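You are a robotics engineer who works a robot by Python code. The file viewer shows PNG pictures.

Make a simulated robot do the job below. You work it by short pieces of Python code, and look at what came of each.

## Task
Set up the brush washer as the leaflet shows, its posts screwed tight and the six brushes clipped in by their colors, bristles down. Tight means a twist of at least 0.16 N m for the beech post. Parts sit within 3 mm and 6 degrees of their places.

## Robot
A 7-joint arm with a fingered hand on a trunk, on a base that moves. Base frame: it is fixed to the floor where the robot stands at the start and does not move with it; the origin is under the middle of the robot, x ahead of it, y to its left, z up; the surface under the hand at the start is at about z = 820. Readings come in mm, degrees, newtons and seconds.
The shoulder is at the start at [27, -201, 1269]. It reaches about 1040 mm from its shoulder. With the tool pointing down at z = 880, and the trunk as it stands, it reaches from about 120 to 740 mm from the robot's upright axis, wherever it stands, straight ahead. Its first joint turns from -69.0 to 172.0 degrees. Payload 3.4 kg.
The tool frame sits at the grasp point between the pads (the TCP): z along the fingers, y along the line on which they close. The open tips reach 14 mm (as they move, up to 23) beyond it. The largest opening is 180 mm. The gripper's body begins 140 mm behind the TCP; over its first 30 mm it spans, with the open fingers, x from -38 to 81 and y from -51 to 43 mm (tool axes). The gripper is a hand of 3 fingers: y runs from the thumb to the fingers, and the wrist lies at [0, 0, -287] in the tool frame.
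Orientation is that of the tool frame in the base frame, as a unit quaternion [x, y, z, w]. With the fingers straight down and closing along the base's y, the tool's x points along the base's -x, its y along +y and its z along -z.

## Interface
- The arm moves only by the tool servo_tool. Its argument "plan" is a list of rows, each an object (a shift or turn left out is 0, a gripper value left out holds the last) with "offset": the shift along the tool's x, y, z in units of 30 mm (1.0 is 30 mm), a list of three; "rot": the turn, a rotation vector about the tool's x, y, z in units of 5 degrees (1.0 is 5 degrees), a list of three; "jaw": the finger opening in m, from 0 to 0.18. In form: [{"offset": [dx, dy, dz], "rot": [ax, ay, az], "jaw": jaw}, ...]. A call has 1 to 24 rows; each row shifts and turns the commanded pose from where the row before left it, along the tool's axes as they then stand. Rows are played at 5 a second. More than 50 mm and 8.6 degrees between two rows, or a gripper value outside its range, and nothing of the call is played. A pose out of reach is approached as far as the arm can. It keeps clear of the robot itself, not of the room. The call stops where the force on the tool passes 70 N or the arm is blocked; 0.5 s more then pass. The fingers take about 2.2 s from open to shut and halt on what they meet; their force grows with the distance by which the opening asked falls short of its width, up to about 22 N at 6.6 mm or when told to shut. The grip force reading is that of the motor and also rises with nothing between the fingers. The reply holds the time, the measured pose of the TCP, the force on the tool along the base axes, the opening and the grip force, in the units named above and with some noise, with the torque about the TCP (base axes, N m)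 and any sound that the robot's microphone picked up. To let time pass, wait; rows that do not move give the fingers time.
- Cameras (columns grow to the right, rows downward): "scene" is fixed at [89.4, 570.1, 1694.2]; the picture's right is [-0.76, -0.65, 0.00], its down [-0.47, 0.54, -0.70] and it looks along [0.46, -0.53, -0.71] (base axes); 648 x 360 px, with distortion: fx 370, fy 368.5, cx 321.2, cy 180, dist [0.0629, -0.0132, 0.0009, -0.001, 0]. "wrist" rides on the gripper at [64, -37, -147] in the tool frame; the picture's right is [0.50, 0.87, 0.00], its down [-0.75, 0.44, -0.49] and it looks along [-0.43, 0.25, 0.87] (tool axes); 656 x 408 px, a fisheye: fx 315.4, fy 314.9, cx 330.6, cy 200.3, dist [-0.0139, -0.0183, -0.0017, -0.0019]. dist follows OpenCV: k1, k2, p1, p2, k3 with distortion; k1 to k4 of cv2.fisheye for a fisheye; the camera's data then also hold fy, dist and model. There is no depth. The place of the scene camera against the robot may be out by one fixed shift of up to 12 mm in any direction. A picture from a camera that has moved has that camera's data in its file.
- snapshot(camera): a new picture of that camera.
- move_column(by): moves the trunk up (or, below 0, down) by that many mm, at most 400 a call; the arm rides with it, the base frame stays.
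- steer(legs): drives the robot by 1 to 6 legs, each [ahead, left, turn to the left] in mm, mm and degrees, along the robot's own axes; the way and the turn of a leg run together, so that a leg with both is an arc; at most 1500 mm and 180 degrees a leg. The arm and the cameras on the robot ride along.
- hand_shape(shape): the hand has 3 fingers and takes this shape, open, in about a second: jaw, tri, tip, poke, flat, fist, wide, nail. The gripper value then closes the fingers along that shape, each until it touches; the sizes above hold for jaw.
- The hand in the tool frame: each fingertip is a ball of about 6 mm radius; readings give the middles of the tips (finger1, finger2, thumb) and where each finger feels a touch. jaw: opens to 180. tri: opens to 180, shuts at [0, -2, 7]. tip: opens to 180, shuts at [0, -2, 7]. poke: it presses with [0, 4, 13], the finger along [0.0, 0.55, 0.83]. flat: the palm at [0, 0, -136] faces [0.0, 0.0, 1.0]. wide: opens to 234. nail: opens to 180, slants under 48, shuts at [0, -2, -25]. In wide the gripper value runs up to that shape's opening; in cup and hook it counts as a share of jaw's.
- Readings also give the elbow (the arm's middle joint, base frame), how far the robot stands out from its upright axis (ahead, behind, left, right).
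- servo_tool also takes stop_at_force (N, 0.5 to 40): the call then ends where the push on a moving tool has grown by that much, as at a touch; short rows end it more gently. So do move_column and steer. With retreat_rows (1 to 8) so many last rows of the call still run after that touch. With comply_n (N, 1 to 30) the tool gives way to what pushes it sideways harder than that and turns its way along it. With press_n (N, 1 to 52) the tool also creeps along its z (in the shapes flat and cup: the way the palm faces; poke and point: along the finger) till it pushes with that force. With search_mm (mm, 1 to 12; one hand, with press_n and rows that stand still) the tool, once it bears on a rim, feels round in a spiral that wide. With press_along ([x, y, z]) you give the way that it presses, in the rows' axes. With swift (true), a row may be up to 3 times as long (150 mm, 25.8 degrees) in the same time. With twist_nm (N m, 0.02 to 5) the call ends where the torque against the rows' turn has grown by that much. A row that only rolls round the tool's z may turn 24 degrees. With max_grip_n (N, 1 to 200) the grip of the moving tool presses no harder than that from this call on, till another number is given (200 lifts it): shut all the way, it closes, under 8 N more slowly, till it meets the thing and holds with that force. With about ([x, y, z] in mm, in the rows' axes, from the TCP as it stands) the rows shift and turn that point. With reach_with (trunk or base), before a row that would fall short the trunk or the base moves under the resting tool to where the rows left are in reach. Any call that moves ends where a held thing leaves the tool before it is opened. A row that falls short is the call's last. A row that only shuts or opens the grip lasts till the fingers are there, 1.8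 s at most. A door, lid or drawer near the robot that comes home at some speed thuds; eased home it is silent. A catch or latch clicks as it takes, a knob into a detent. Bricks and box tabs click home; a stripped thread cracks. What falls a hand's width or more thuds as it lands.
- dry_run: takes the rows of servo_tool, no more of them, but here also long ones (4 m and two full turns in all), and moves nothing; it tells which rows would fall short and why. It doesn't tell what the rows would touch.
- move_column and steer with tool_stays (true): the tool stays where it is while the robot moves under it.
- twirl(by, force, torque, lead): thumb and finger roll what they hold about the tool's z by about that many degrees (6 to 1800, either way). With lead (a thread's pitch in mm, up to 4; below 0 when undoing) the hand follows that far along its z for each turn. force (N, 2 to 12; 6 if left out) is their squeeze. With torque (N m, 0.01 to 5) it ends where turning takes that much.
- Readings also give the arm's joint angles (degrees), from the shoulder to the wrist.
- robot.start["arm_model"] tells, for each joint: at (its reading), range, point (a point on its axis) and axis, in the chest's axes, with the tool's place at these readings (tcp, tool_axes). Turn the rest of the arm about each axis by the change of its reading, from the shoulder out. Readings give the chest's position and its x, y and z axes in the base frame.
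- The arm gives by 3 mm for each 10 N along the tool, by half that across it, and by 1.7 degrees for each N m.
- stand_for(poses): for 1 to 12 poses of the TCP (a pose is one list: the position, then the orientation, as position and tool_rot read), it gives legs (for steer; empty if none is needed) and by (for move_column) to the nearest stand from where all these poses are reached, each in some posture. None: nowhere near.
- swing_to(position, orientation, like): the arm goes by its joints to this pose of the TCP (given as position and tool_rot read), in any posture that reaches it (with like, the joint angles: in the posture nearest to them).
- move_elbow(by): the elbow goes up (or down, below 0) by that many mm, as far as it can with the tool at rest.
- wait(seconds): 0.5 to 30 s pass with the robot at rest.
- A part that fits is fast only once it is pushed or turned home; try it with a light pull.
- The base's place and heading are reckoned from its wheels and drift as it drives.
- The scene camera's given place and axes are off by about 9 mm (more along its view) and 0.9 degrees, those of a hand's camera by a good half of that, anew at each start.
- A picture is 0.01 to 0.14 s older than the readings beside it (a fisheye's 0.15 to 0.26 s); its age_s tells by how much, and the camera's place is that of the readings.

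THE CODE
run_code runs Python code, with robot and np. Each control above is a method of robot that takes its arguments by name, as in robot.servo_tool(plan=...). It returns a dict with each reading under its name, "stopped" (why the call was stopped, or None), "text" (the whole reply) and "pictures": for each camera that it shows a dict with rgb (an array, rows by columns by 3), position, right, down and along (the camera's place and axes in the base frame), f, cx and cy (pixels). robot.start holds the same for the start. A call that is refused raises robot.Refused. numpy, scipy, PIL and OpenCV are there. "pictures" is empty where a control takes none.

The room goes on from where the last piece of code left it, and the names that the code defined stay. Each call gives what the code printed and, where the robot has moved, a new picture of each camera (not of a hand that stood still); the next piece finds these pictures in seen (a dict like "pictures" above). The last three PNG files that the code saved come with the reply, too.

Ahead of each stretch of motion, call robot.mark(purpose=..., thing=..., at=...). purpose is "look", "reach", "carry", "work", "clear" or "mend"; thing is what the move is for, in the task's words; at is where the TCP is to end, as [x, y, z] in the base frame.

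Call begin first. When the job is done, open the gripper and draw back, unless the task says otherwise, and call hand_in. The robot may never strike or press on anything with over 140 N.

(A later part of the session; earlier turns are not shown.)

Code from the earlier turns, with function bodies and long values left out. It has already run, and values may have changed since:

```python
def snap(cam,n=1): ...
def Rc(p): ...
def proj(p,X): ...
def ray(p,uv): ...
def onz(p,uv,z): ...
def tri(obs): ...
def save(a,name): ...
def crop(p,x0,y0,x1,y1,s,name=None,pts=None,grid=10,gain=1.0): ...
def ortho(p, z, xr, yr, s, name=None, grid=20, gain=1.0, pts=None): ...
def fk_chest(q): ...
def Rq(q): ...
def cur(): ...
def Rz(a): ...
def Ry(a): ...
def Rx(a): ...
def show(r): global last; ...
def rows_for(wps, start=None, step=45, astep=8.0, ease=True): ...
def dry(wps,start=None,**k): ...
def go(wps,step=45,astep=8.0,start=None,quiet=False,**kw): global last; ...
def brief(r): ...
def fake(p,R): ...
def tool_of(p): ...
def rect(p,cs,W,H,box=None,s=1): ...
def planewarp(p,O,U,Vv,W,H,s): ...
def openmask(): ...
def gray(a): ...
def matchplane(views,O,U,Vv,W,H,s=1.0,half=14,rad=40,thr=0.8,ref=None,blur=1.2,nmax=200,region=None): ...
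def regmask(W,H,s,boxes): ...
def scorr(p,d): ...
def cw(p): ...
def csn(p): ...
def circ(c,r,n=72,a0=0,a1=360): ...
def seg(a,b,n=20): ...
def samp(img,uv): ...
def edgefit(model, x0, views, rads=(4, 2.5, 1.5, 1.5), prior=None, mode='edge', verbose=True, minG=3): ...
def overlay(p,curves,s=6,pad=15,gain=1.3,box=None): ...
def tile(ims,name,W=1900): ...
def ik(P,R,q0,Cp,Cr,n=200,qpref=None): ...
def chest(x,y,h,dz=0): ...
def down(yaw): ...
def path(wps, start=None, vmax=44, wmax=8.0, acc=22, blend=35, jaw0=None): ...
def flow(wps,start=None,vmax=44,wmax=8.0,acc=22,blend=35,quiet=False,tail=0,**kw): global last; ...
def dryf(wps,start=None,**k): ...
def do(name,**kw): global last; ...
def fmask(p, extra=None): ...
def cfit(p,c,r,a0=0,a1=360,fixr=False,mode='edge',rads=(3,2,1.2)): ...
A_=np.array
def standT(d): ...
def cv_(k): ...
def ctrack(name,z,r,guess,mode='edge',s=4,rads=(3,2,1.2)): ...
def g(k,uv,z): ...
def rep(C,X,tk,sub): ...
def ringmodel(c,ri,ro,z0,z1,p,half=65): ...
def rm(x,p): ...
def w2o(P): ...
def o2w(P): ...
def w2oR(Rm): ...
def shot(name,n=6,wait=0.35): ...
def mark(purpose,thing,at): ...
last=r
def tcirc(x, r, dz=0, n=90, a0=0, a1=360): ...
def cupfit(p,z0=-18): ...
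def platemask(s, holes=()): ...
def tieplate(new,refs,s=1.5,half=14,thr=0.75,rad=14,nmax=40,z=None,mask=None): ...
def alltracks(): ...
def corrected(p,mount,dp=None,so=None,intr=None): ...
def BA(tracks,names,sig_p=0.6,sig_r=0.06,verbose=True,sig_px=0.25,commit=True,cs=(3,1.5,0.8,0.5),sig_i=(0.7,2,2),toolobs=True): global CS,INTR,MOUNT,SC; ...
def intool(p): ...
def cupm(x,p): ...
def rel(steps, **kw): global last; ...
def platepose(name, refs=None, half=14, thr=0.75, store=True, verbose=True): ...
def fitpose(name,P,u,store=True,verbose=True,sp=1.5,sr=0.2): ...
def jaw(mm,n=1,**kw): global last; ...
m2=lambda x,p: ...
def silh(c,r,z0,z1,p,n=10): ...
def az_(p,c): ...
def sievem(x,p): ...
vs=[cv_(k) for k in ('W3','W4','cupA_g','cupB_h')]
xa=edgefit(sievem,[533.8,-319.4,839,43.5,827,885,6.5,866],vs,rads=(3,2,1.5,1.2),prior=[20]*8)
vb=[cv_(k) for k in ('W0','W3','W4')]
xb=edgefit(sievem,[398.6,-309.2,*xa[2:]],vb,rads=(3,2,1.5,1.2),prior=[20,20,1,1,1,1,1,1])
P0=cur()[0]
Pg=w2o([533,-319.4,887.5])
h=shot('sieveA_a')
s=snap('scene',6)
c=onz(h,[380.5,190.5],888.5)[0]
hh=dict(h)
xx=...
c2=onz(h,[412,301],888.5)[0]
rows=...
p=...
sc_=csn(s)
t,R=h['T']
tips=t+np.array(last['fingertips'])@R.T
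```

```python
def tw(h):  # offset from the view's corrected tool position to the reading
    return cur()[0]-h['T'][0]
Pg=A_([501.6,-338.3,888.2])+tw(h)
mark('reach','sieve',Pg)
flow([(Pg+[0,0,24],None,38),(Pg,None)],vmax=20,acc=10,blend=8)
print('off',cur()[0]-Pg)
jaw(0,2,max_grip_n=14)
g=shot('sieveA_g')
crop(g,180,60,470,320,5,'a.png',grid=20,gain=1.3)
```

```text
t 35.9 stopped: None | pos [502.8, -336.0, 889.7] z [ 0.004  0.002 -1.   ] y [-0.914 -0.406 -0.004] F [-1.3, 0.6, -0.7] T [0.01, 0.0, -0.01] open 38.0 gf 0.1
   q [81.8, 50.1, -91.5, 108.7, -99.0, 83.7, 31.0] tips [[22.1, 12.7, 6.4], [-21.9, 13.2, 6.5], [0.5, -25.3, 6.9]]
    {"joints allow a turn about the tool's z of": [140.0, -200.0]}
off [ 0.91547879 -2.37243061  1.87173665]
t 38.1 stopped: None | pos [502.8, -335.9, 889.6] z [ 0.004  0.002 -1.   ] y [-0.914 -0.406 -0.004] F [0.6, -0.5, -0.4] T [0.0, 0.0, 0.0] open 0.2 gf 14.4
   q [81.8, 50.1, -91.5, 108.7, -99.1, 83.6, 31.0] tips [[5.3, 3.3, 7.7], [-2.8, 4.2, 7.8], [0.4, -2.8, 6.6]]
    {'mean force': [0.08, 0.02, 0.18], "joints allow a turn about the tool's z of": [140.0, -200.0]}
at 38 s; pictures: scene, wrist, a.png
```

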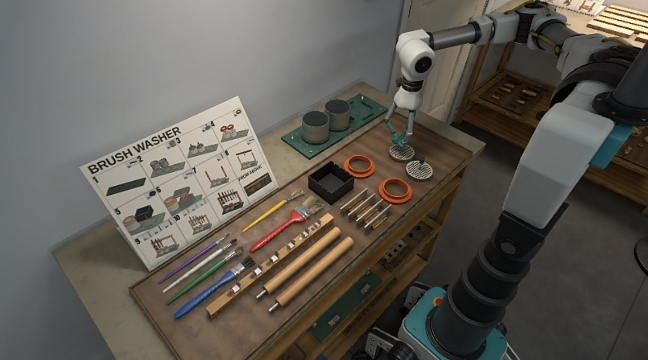

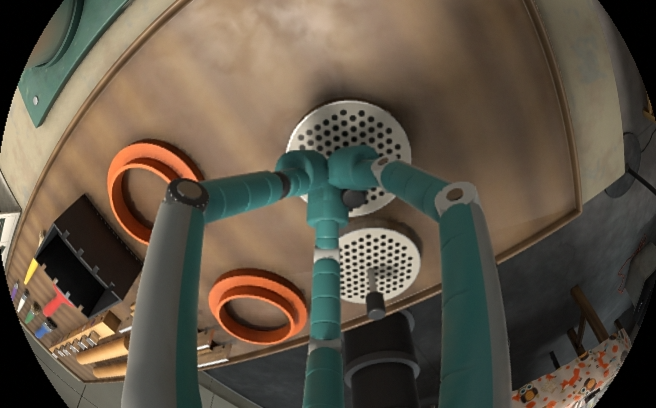

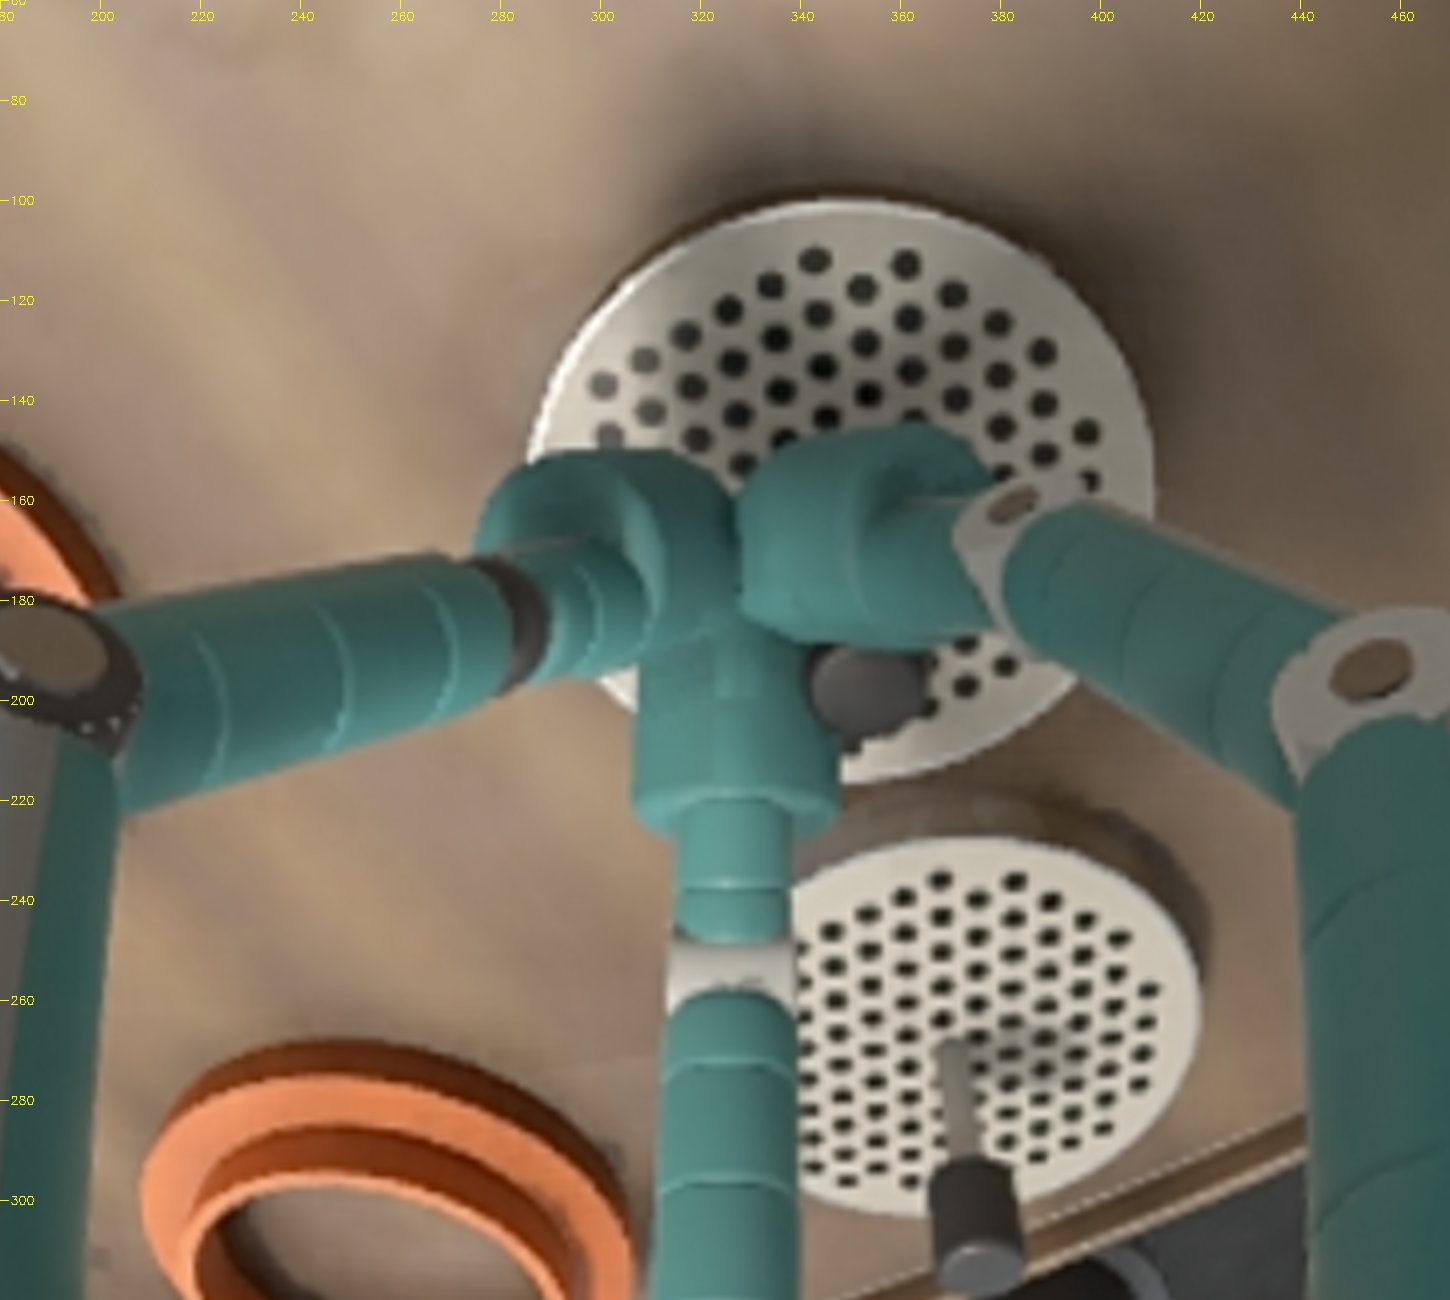

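```python
f=intool(g); f.pop('mask')
c=onz(f,[354,198],1.0)[0]; print(c)
m=lambda x,p:[circ((x[0],x[1],x[2]+49.7),43.1,40,-110,50),circ((x[0],x[1],x[2]+49.7),43.1,12,105,140),circ((x[3],x[4],x[2]),6.5,10,60,200)]
xx=edgefit(m,[c[0],c[1],1,c[0],c[1]],[f],rads=(5,3,2,1.2),prior=[20,20,5,20,20])
crop(g,260,80,440,240,8,'a.png',grid=20,gain=1.3,pts=proj(f,np.vstack(m(xx,f)+[np.array(last['fingertips'])])))
print(last['text'])
f0=intool(h); c0=onz(f0,[380.5,190.5],25)[0]; print(c0)
s=snap('scene',6); crop(s,370,95,430,170,14,'b.png',gain=1.4)
```

```text
[ 0.70943558 16.71352805  1.        ]
[ 1.1 15.8  0.1  1.5 16.2] n 65 med 0.11
time_s: 38.1
position: [502.8, -335.9, 889.6]
tool_rot: [0.838, -0.545, 0.001, -0.002]
force: [0.6, -0.5, -0.4]
mean force: [0.08, 0.02, 0.18]
wrist_torque: [0.0, 0.0, 0.0]
opening: 0.2
gripper_force: 14.4
shape: jaw
fingertips: [[5.3, 3.3, 7.7], [-2.8, 4.2, 7.8], [0.4, -2.8, 6.6]]
joint angles: [81.8, 50.1, -91.5, 108.7, -99.1, 83.6, 31.0]
elbow: [323.8, -639.4, 1225.7]
joints allow a turn about the tool's z of: [140.0, -200.0]
trunk travel left (down, up): [-376.0, 166.0]
robot x, y, heading: [65.4, -144.3, -4.0]
stands out: [556.0, 283.0, 269.0, 552.0]
chest position: [74.0, -149.6, 1269.5]
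chest axes: [[0.9971, -0.0717, -0.0266], [0.0718, 0.9974, 0.0044], [0.0262, -0.0063, 0.9996]]
[ 3.30565351 36.51364567 25.        ]
at 38 s; pictures: a.png, b.png
```

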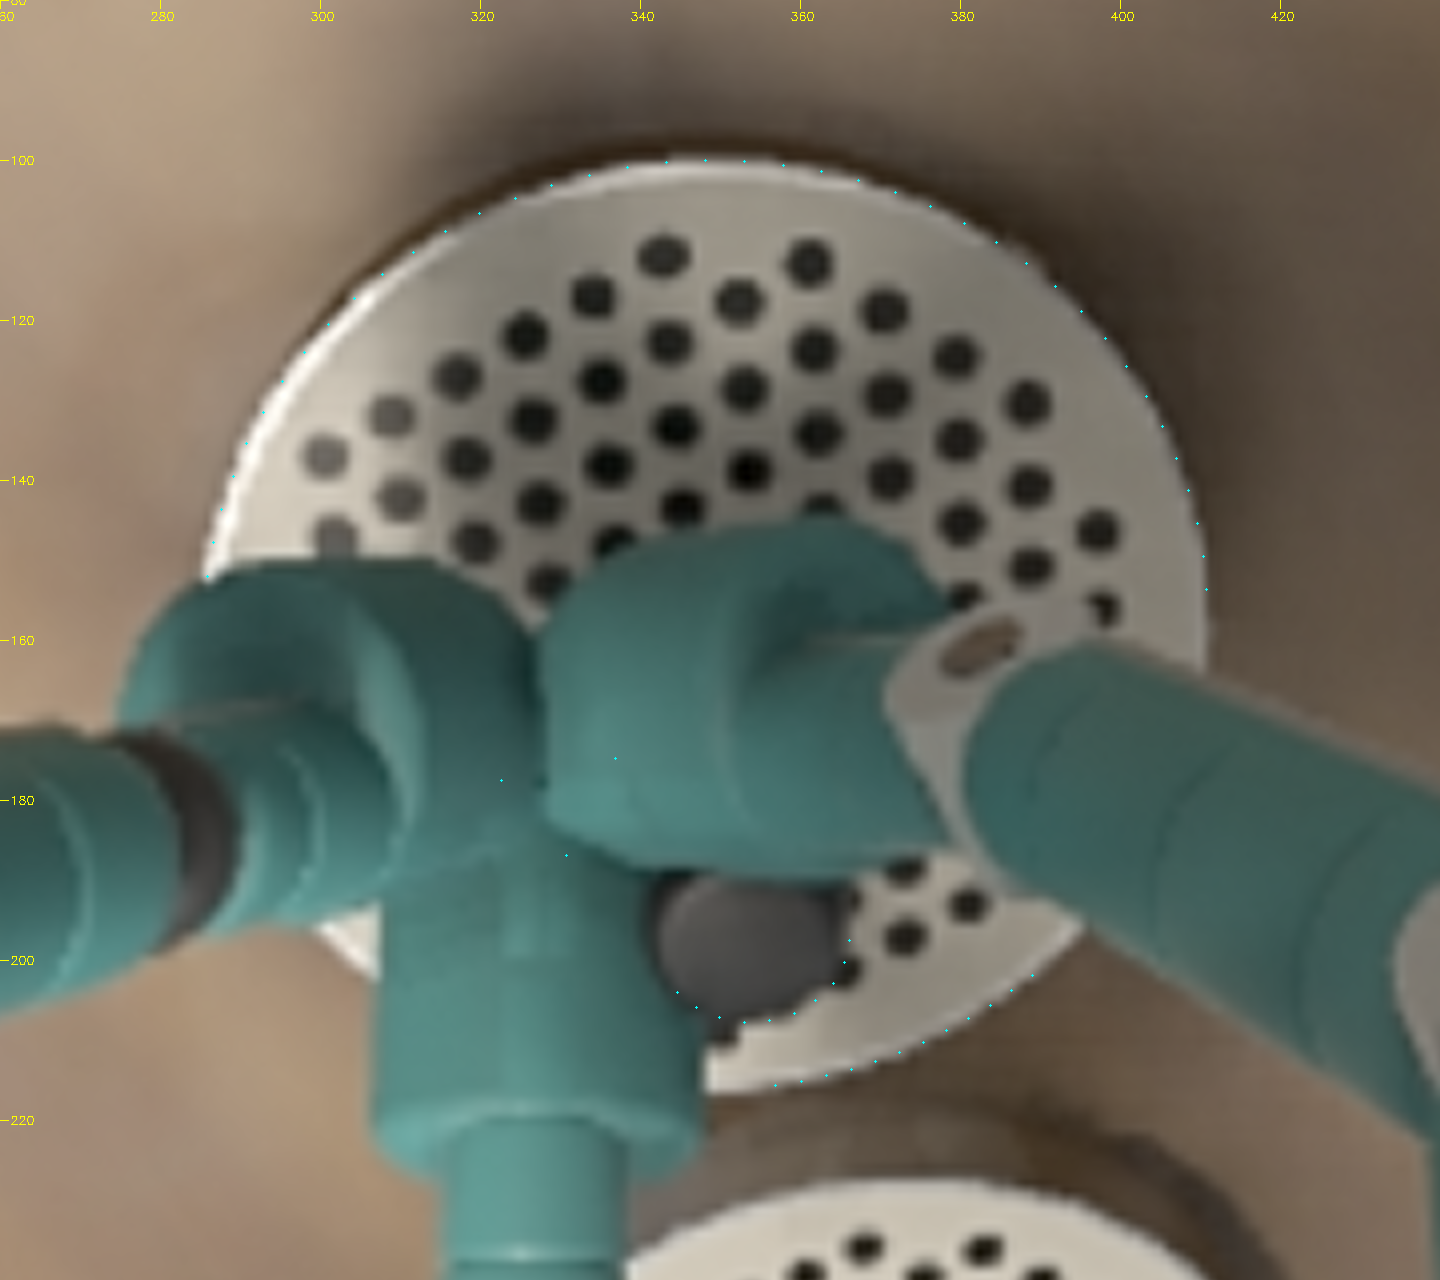

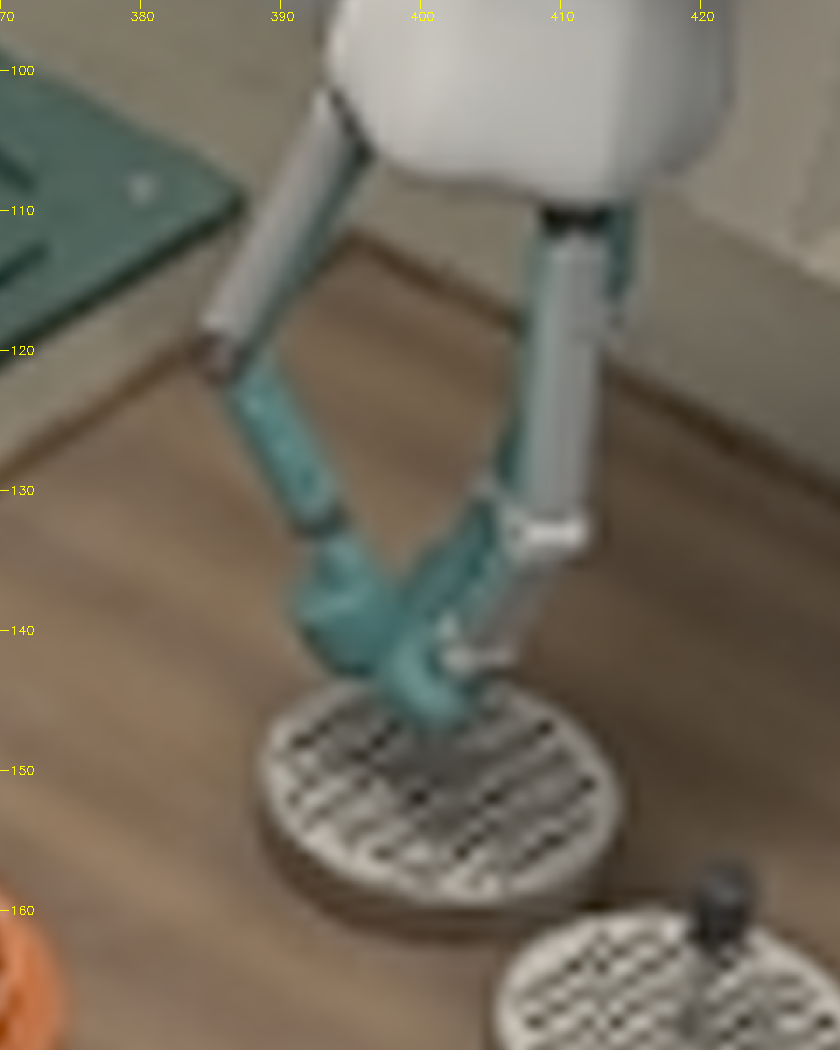

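```python
t,R=cur(); Pg=t+R@A_([1.3,16,1.5]); mark('mend','sieve',Pg)
d=Pg-t
rel([(0,0,0,34),(*(d*0.5),),(*(d*0.5),),(0,0,0)])
g=shot('sieveA_g2'); f=intool(g); f.pop('mask')
def knobm(x,p): return [circ((x[0],x[1],x[2]+49.7),43.1,30,-80,20),circ((x[0],x[1],x[2]+49.7),43.1,8,75,120),circ((x[0],x[1],x[2]+49.7),43.1,8,185,225),circ((x[0],x[1],x[2]),6.5,16)]
xx=edgefit(knobm,[0,0,-1.5],[f],rads=(5,3,2,1.2),prior=[20,20,5])
crop(g,240,80,420,240,8,'a.png',grid=20,gain=1.3,pts=proj(f,np.vstack(knobm(xx,f)+[np.array(last['fingertips'])])))
```

```text
t 40.1 stopped: None | pos [486.5, -344.1, 885.8] z [ 0.004  0.002 -1.   ] y [-0.913 -0.408 -0.004] F [-1.1, 0.7, 0.3] T [0.04, 0.01, 0.0] open 32.6 gf 0.1
   q [81.4, 52.3, -91.6, 111.4, -99.6, 83.4, 31.6] tips [[19.9, 11.9, 6.9], [-20.8, 11.9, 6.5], [-0.3, -24.2, 7.6]]
    {"joints allow a turn about the tool's z of": [140.0, -200.0]}
[ 0.1  0.1 -2.1] n 55 med 0.1
at 40 s; pictures: scene, wrist, a.png
```

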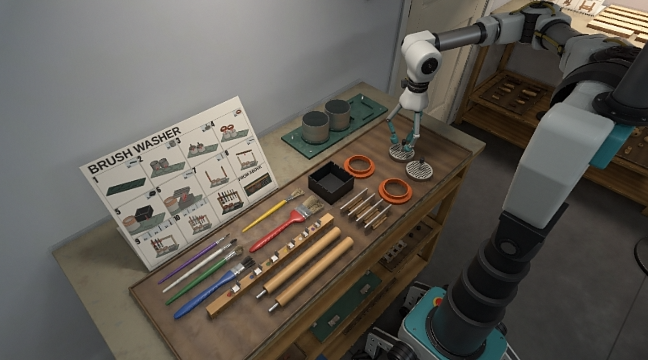

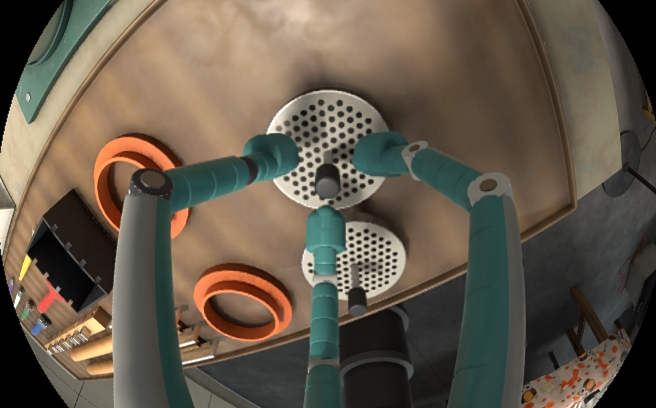

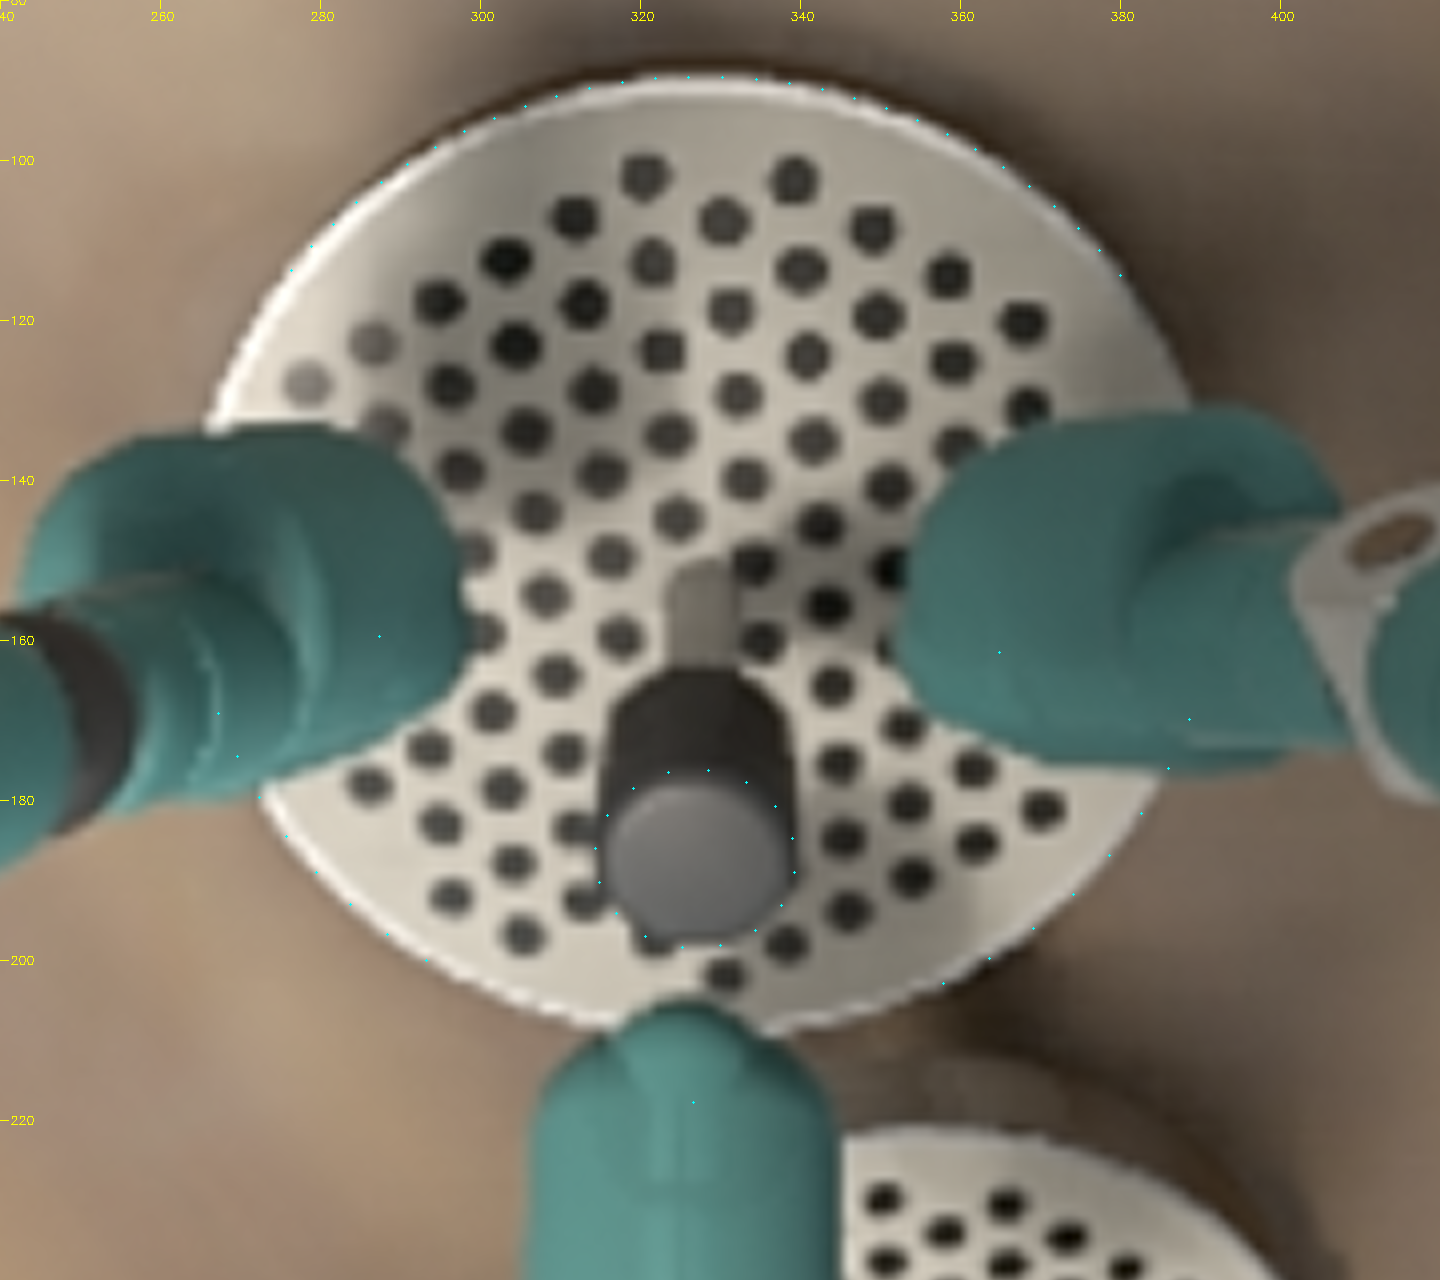

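```python
jaw(8,2,max_grip_n=10)
g=shot('sieveA_g3'); f=intool(g); f.pop('mask')
xx=edgefit(knobm,[0,0,-2],[f],rads=(5,3,2,1.2),prior=[20,20,5])
crop(g,240,80,420,240,8,'a.png',grid=20,gain=1.3,pts=proj(f,np.vstack(knobm(xx,f)+[np.array(last['fingertips'])])))
```

```text
t 41.3 stopped: None | pos [486.5, -344.0, 885.6] z [ 0.004  0.002 -1.   ] y [-0.914 -0.406 -0.004] F [-0.5, -0.2, -0.1] T [0.01, -0.03, 0.01] open 11.4 gf 6.5
   q [81.3, 52.3, -91.6, 111.4, -99.6, 83.4, 31.6] tips [[9.7, 5.7, 6.9], [-8.3, 5.4, 7.1], [-0.2, -9.6, 7.2]]
    {'mean force': [-0.03, 0.11, -0.16], 'touch': [[7.0, 3.9, 6.8], [-4.8, 4.2, 6.6], [0.3, -5.5, 6.8]], "joints allow a turn about the tool's z of": [140.0, -200.0]}
[-0.4 -0.1 -3.3] n 58 med 0.25
at 41 s; pictures: scene, wrist, a.png
```

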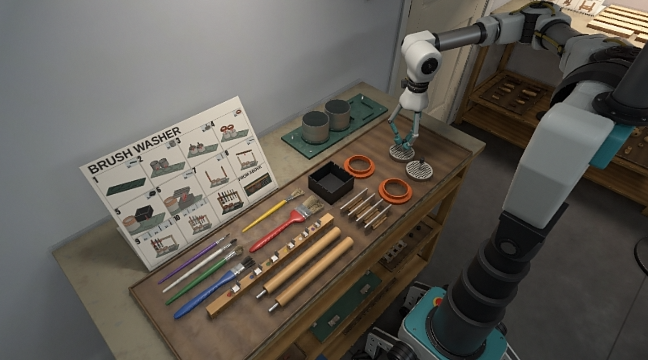

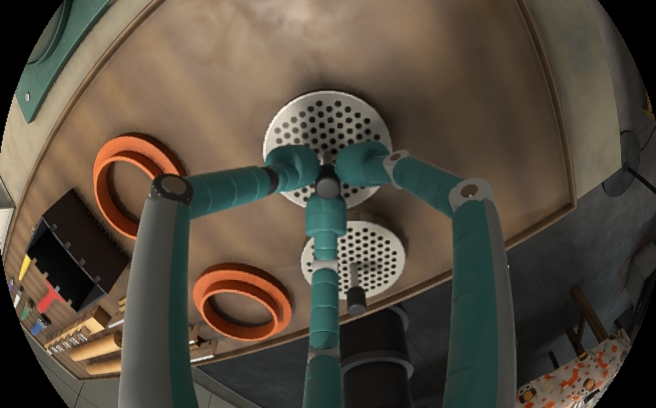

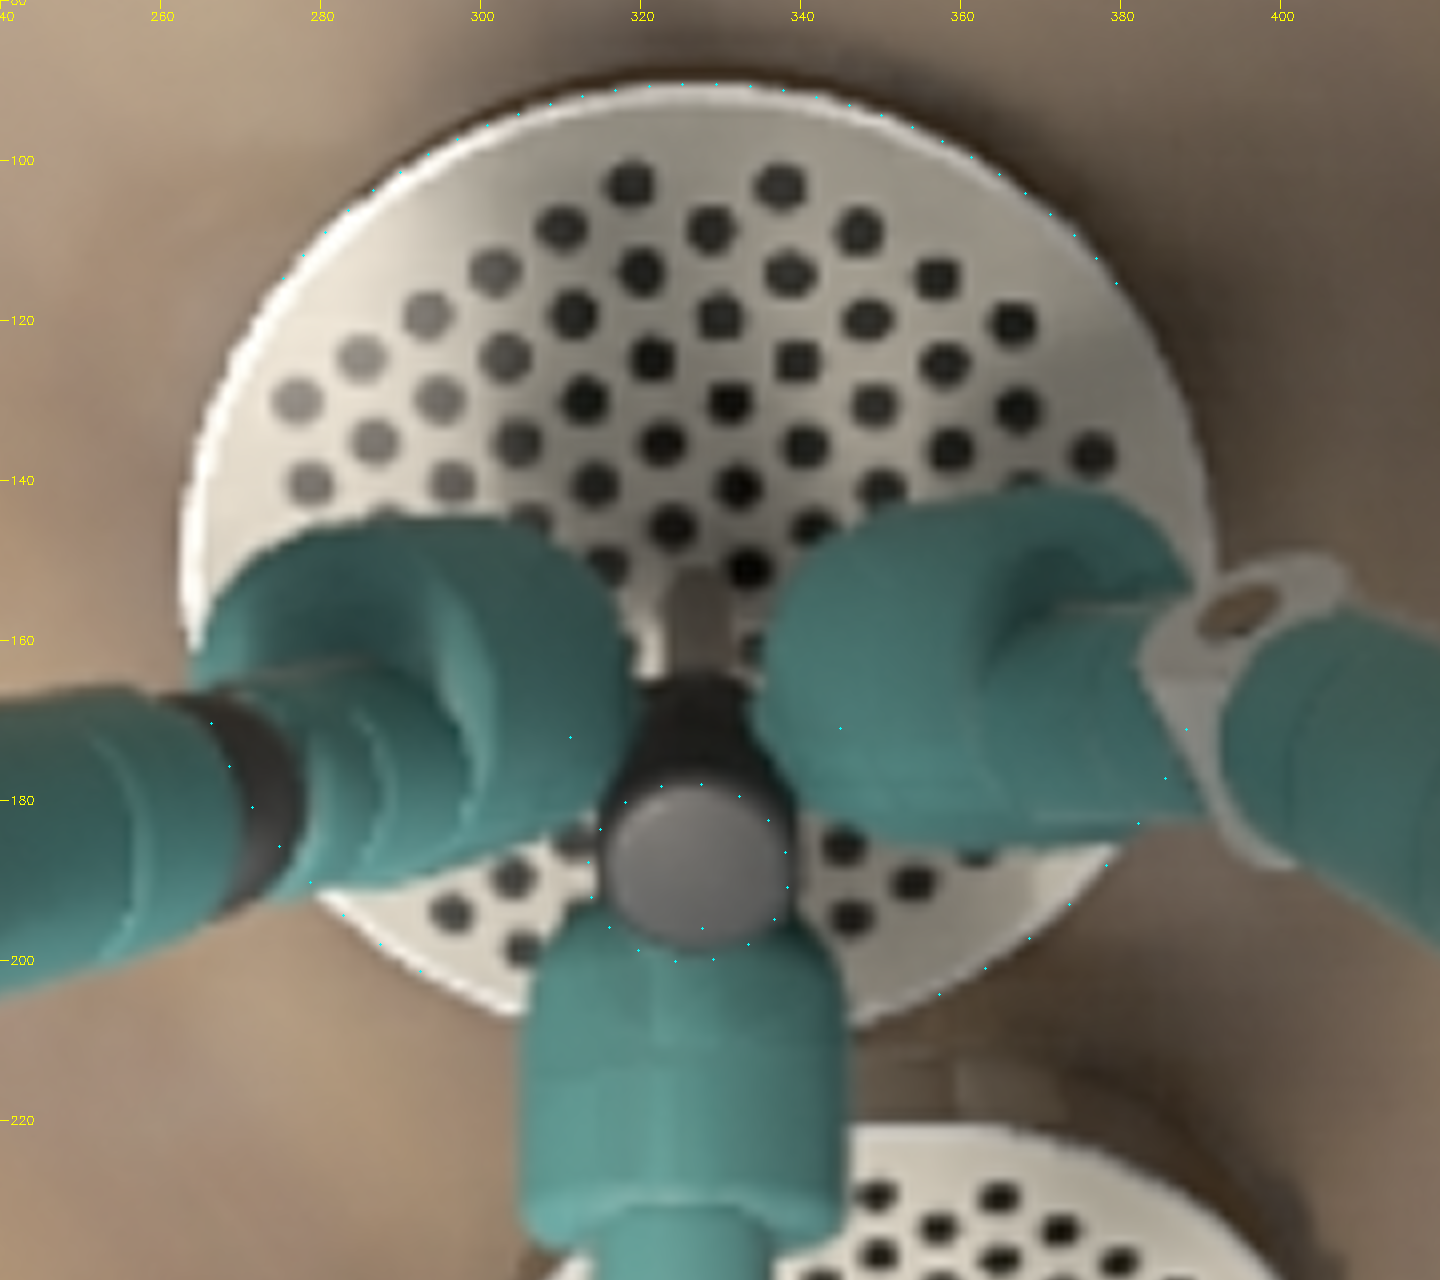

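```python
CUP=[A_([768.7,-222.7,905.4]),A_([758.1,-329.3,905.5])]
Ph=w2o([*CUP[0][:2],983])
mark('carry','sieve',Ph)
P0=cur()[0]
flow([(P0+[0,0,70],None),(Ph+[-90,-35,16],down(114)),(Ph,None)],vmax=36,acc=9)
h=shot('sieveA_h')
crop(h,0,0,656,408,2.8,'b.png',grid=20,gain=1.3)
```

```text
t 44.6 stopped: None | pos [773.0, -220.8, 981.9] z [-0.002 -0.003 -1.   ] y [-0.913 -0.408  0.003] F [-0.5, 0.2, -0.1] T [-0.02, -0.02, 0.01] open 12.6 gf 6.5
   q [90.7, 8.3, -87.0, 37.6, -93.1, 91.3, 1.0] tips [[9.9, 5.3, 6.9], [-8.6, 5.3, 5.9], [-0.3, -10.5, 7.2]]
    {'touch': [[6.8, 2.7, 6.9], [-4.8, 2.5, 5.7], [-0.5, -7.1, 7.3]], "joints allow a turn about the tool's z of": [170.0, -170.0]}
at 45 s; pictures: scene, wrist, b.png
```

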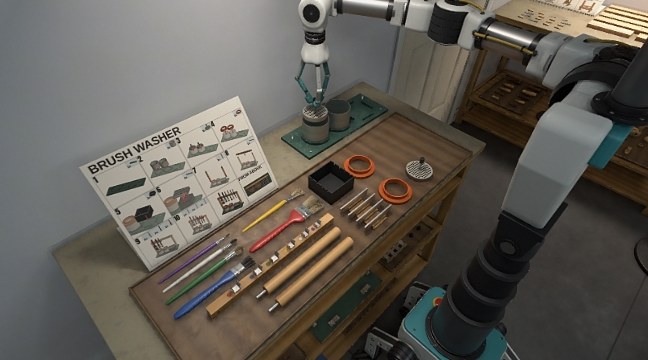

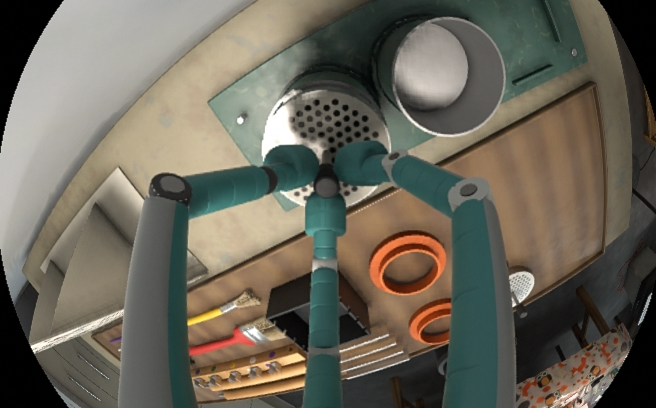

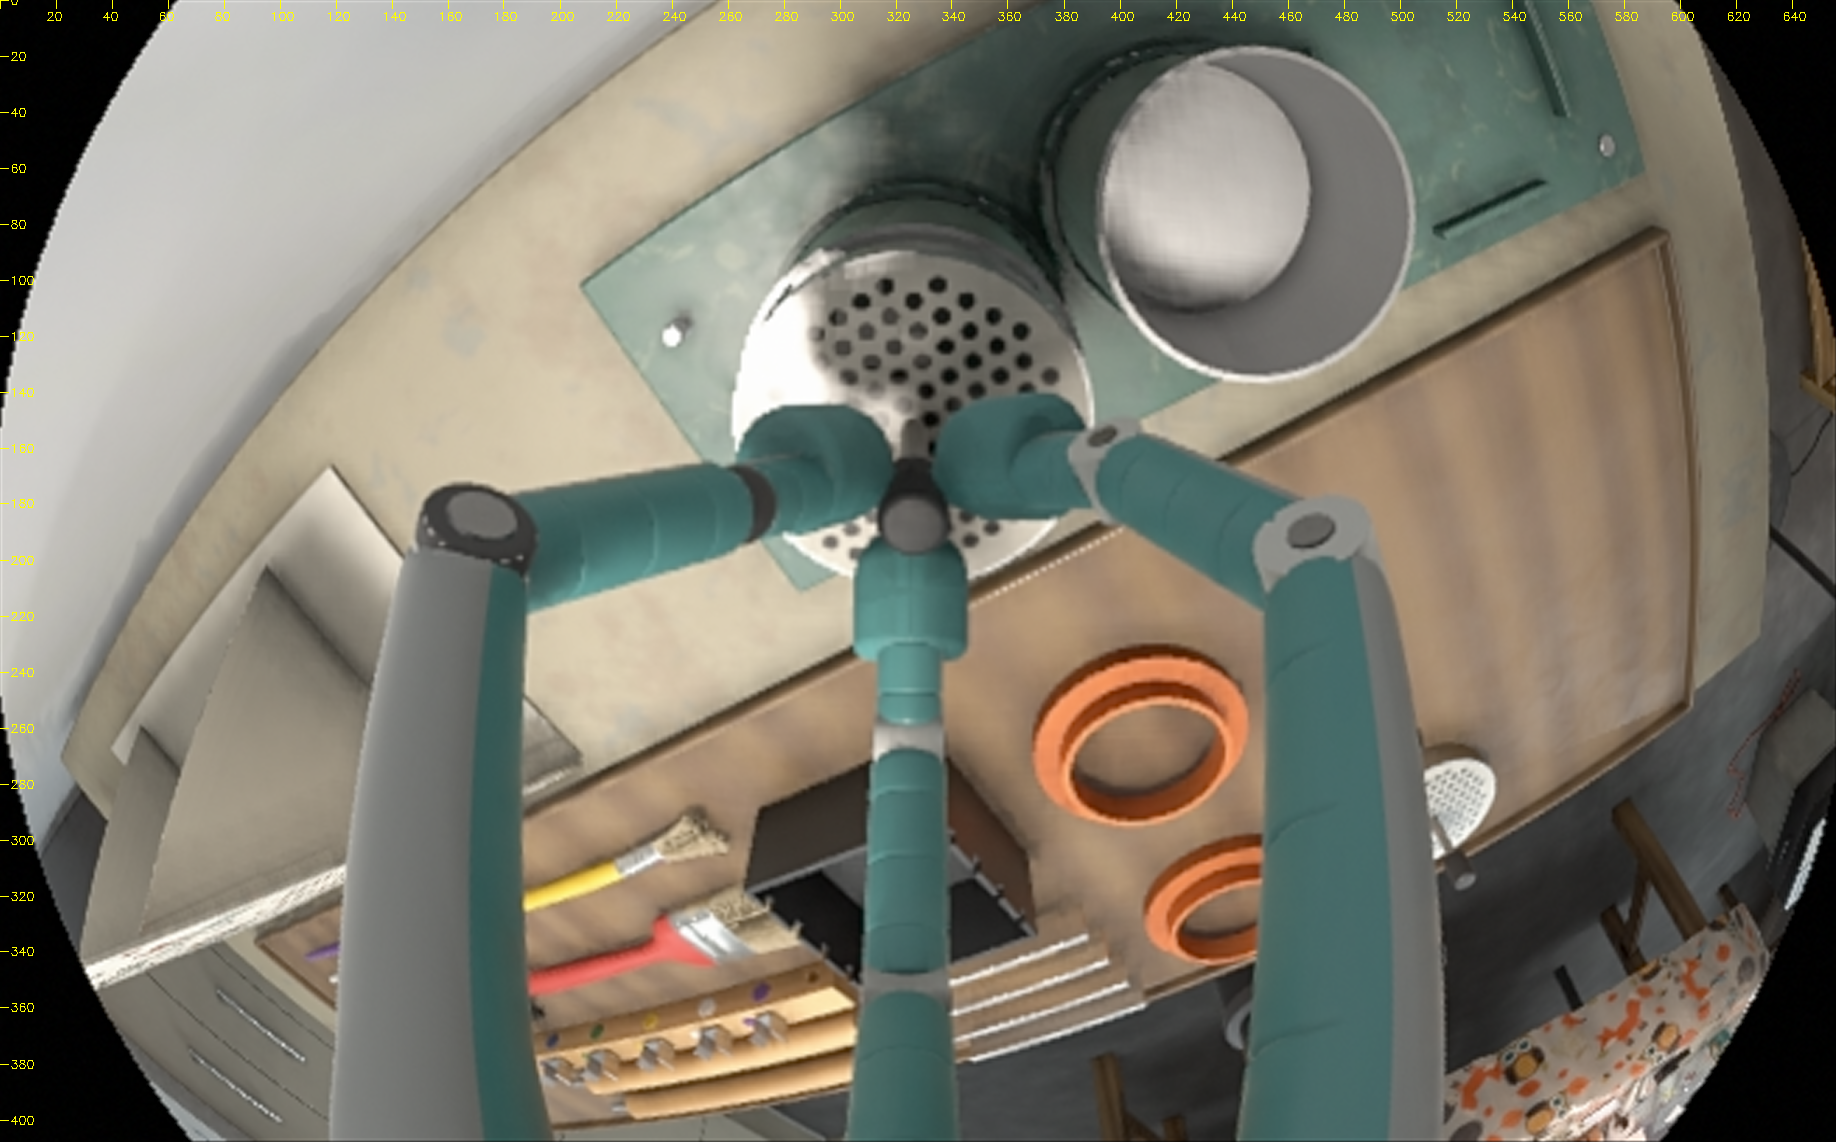

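```python
h=platepose('sieveA_h',refs=['cupA_h','cupA_s','cupB_h','W4','W0'])
f=intool(h); f.pop('mask'); hh=dict(h); hh.pop('mask')
def discm(x,p): return [circ(x,43.1,24,-50,45),circ(x,43.1,8,85,120),circ(x,43.1,6,180,200),circ(x,43.1,8,-120,-100)]
xd=edgefit(discm,[-0.3,-0.5,47.4],[f],rads=(3,2,1.2),prior=[20,20,1])
x2=edgefit(lambda x,p:[(circ(x,45.9,60),'ridge')],CUP[1],[hh],rads=(3,2,1.2))
t,R=h['T']; print('disc',(t+R@xd).round(1),'cup',CUP[0])
x1=edgefit(lambda x,p:[(circ((x[0],x[1],905.4),47,30,-80,30),'edge')],CUP[0][:2],[hh],rads=(2,1.2))
crop(h,240,0,530,220,6.4,'a.png',gain=1.2,pts=proj(h,np.vstack([t+np.vstack(discm(xd,f))@R.T,circ(x2,45.9),circ(CUP[0],47)])))
```

```text
sieveA_h pose corr [-0.67  0.06  0.24 -0.02  0.04 -0.06] n 1 med px 0.01
[-1.3 -1.2 48.1] n 44 med 0.27
[ 759.9 -329.6  906.5] n 59 med 0.11
disc [ 771.  -222.8  934.5] cup [ 768.7 -222.7  905.4]
[ 768.1 -223.6] n 24 med 0.43
at 45 s; pictures: a.png
```

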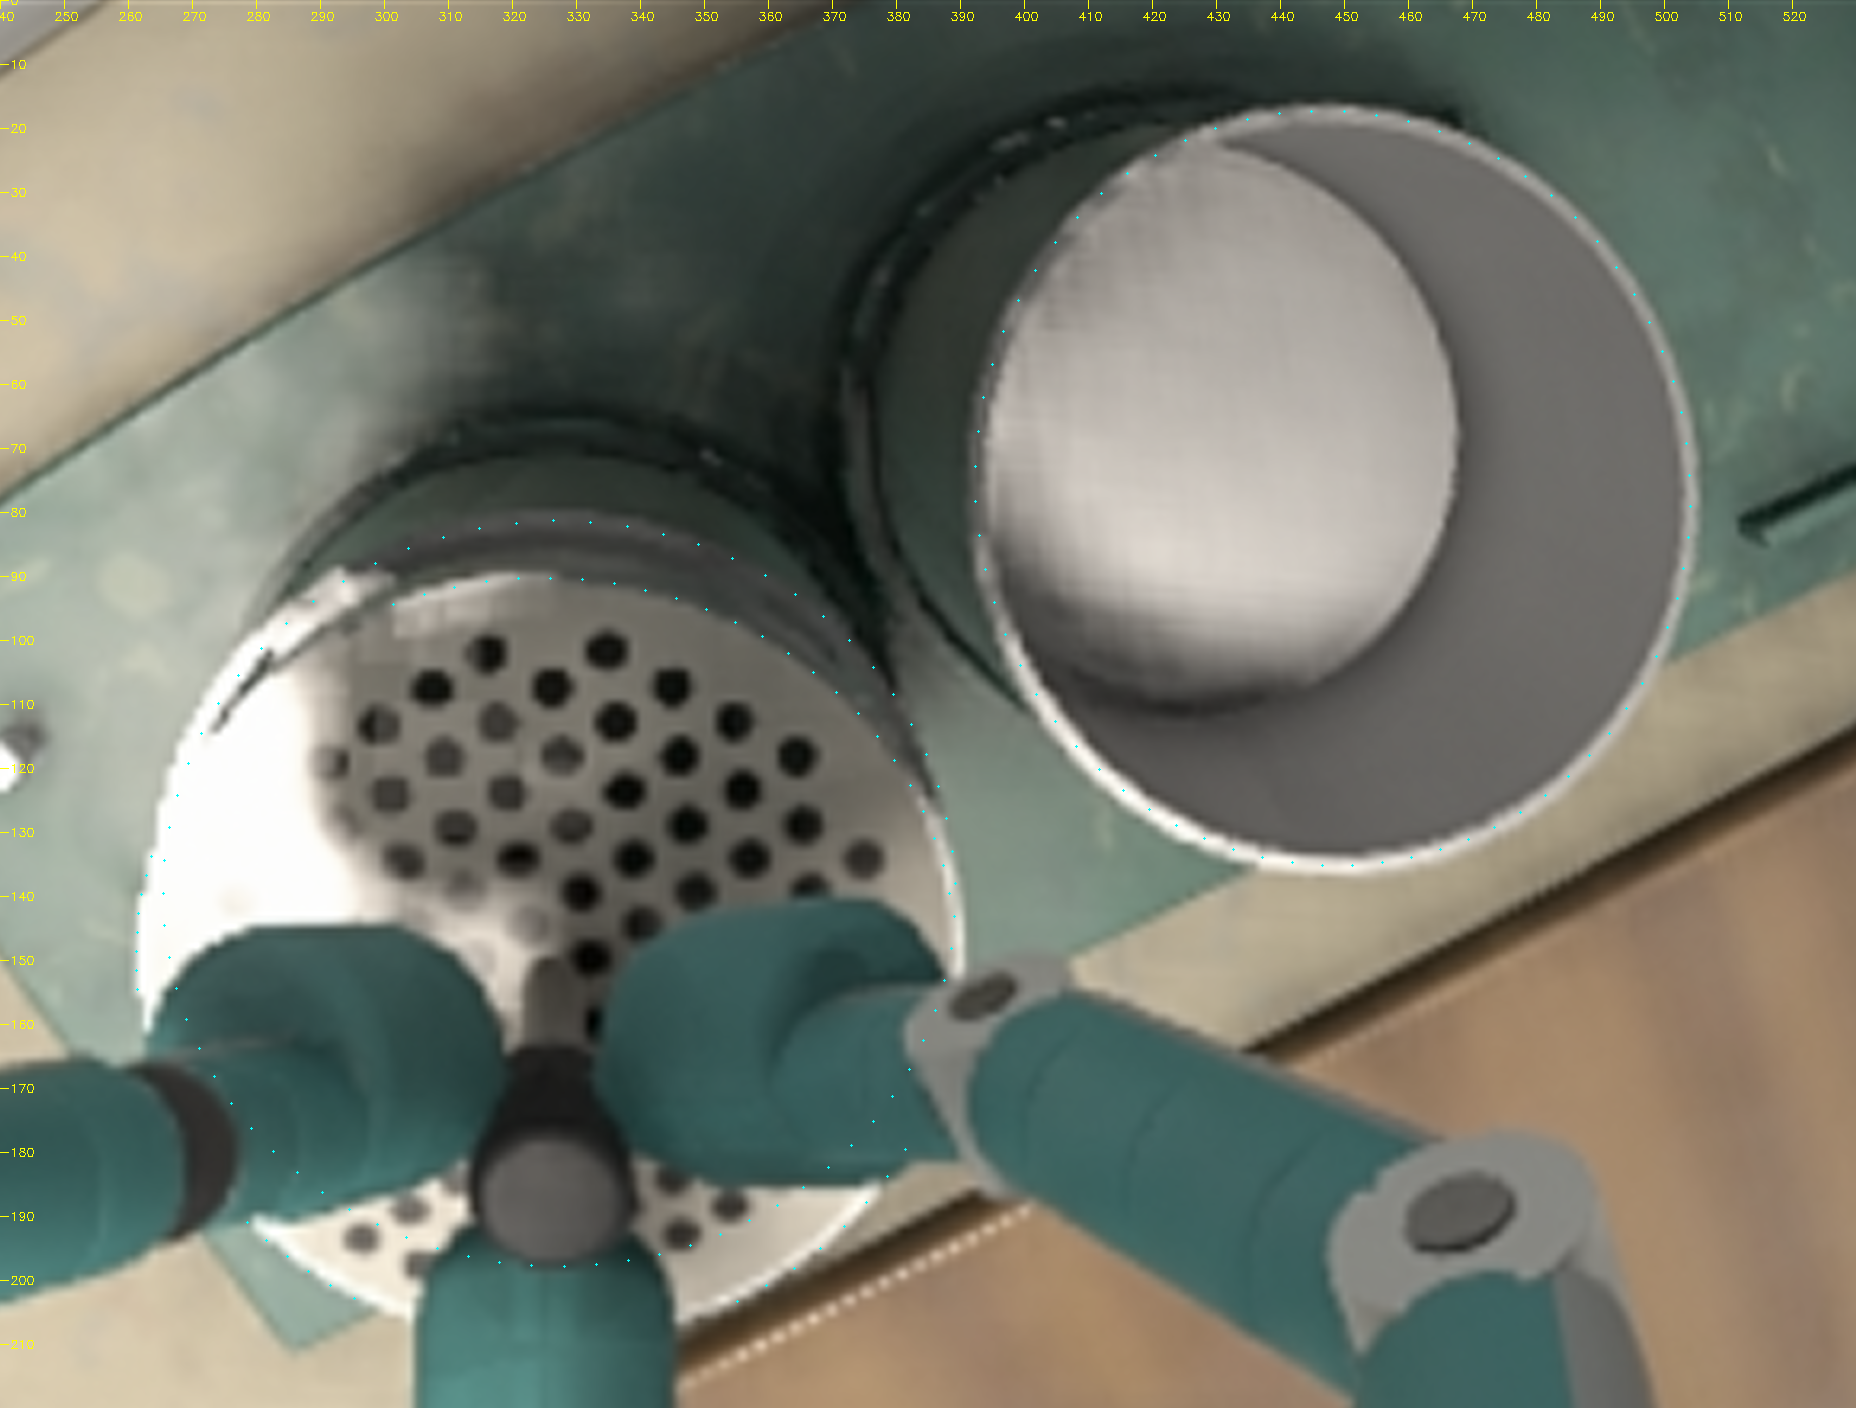

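```python
r=rel([(-1.6,-0.4,-4)]+[(0,0,-5)]*16+[(0,0,-3)]*4,stop_at_force=3)
h=shot('sieveA_s')
crop(h,150,0,530,330,4,'a.png',gain=1.2)
```

```text
t 49.3 stopped: stopped in row 21: the force on the tool changed by as much as was asked; the commanded pose now lies on the row's line, as far along as the tool got | pos [770.4, -219.2, 897.2] z [-0.002 -0.003 -1.   ] y [-0.913 -0.408  0.003] F [-1.3, 0.0, 1.5] T [0.02, 0.01, -0.02] open 11.8 gf 9.0
   q [84.2, 7.4, -88.6, 35.6, -94.9, 84.5, 0.2] tips [[10.4, 6.1, 6.0], [-8.6, 5.3, 5.9], [-0.3, -10.5, 7.2]]
    {'touch': [[7.5, 2.7, 5.8], [-6.1, 3.5, 6.0], [0.1, -7.4, 7.0]], "joints allow a turn about the tool's z of": [170.0, -170.0], 'stopped in row 21': "the force on the tool changed by as much as was asked; the commanded pose now lies on the row's line, as far along as the tool got"}
at 49 s; pictures: scene, wrist, a.png
```

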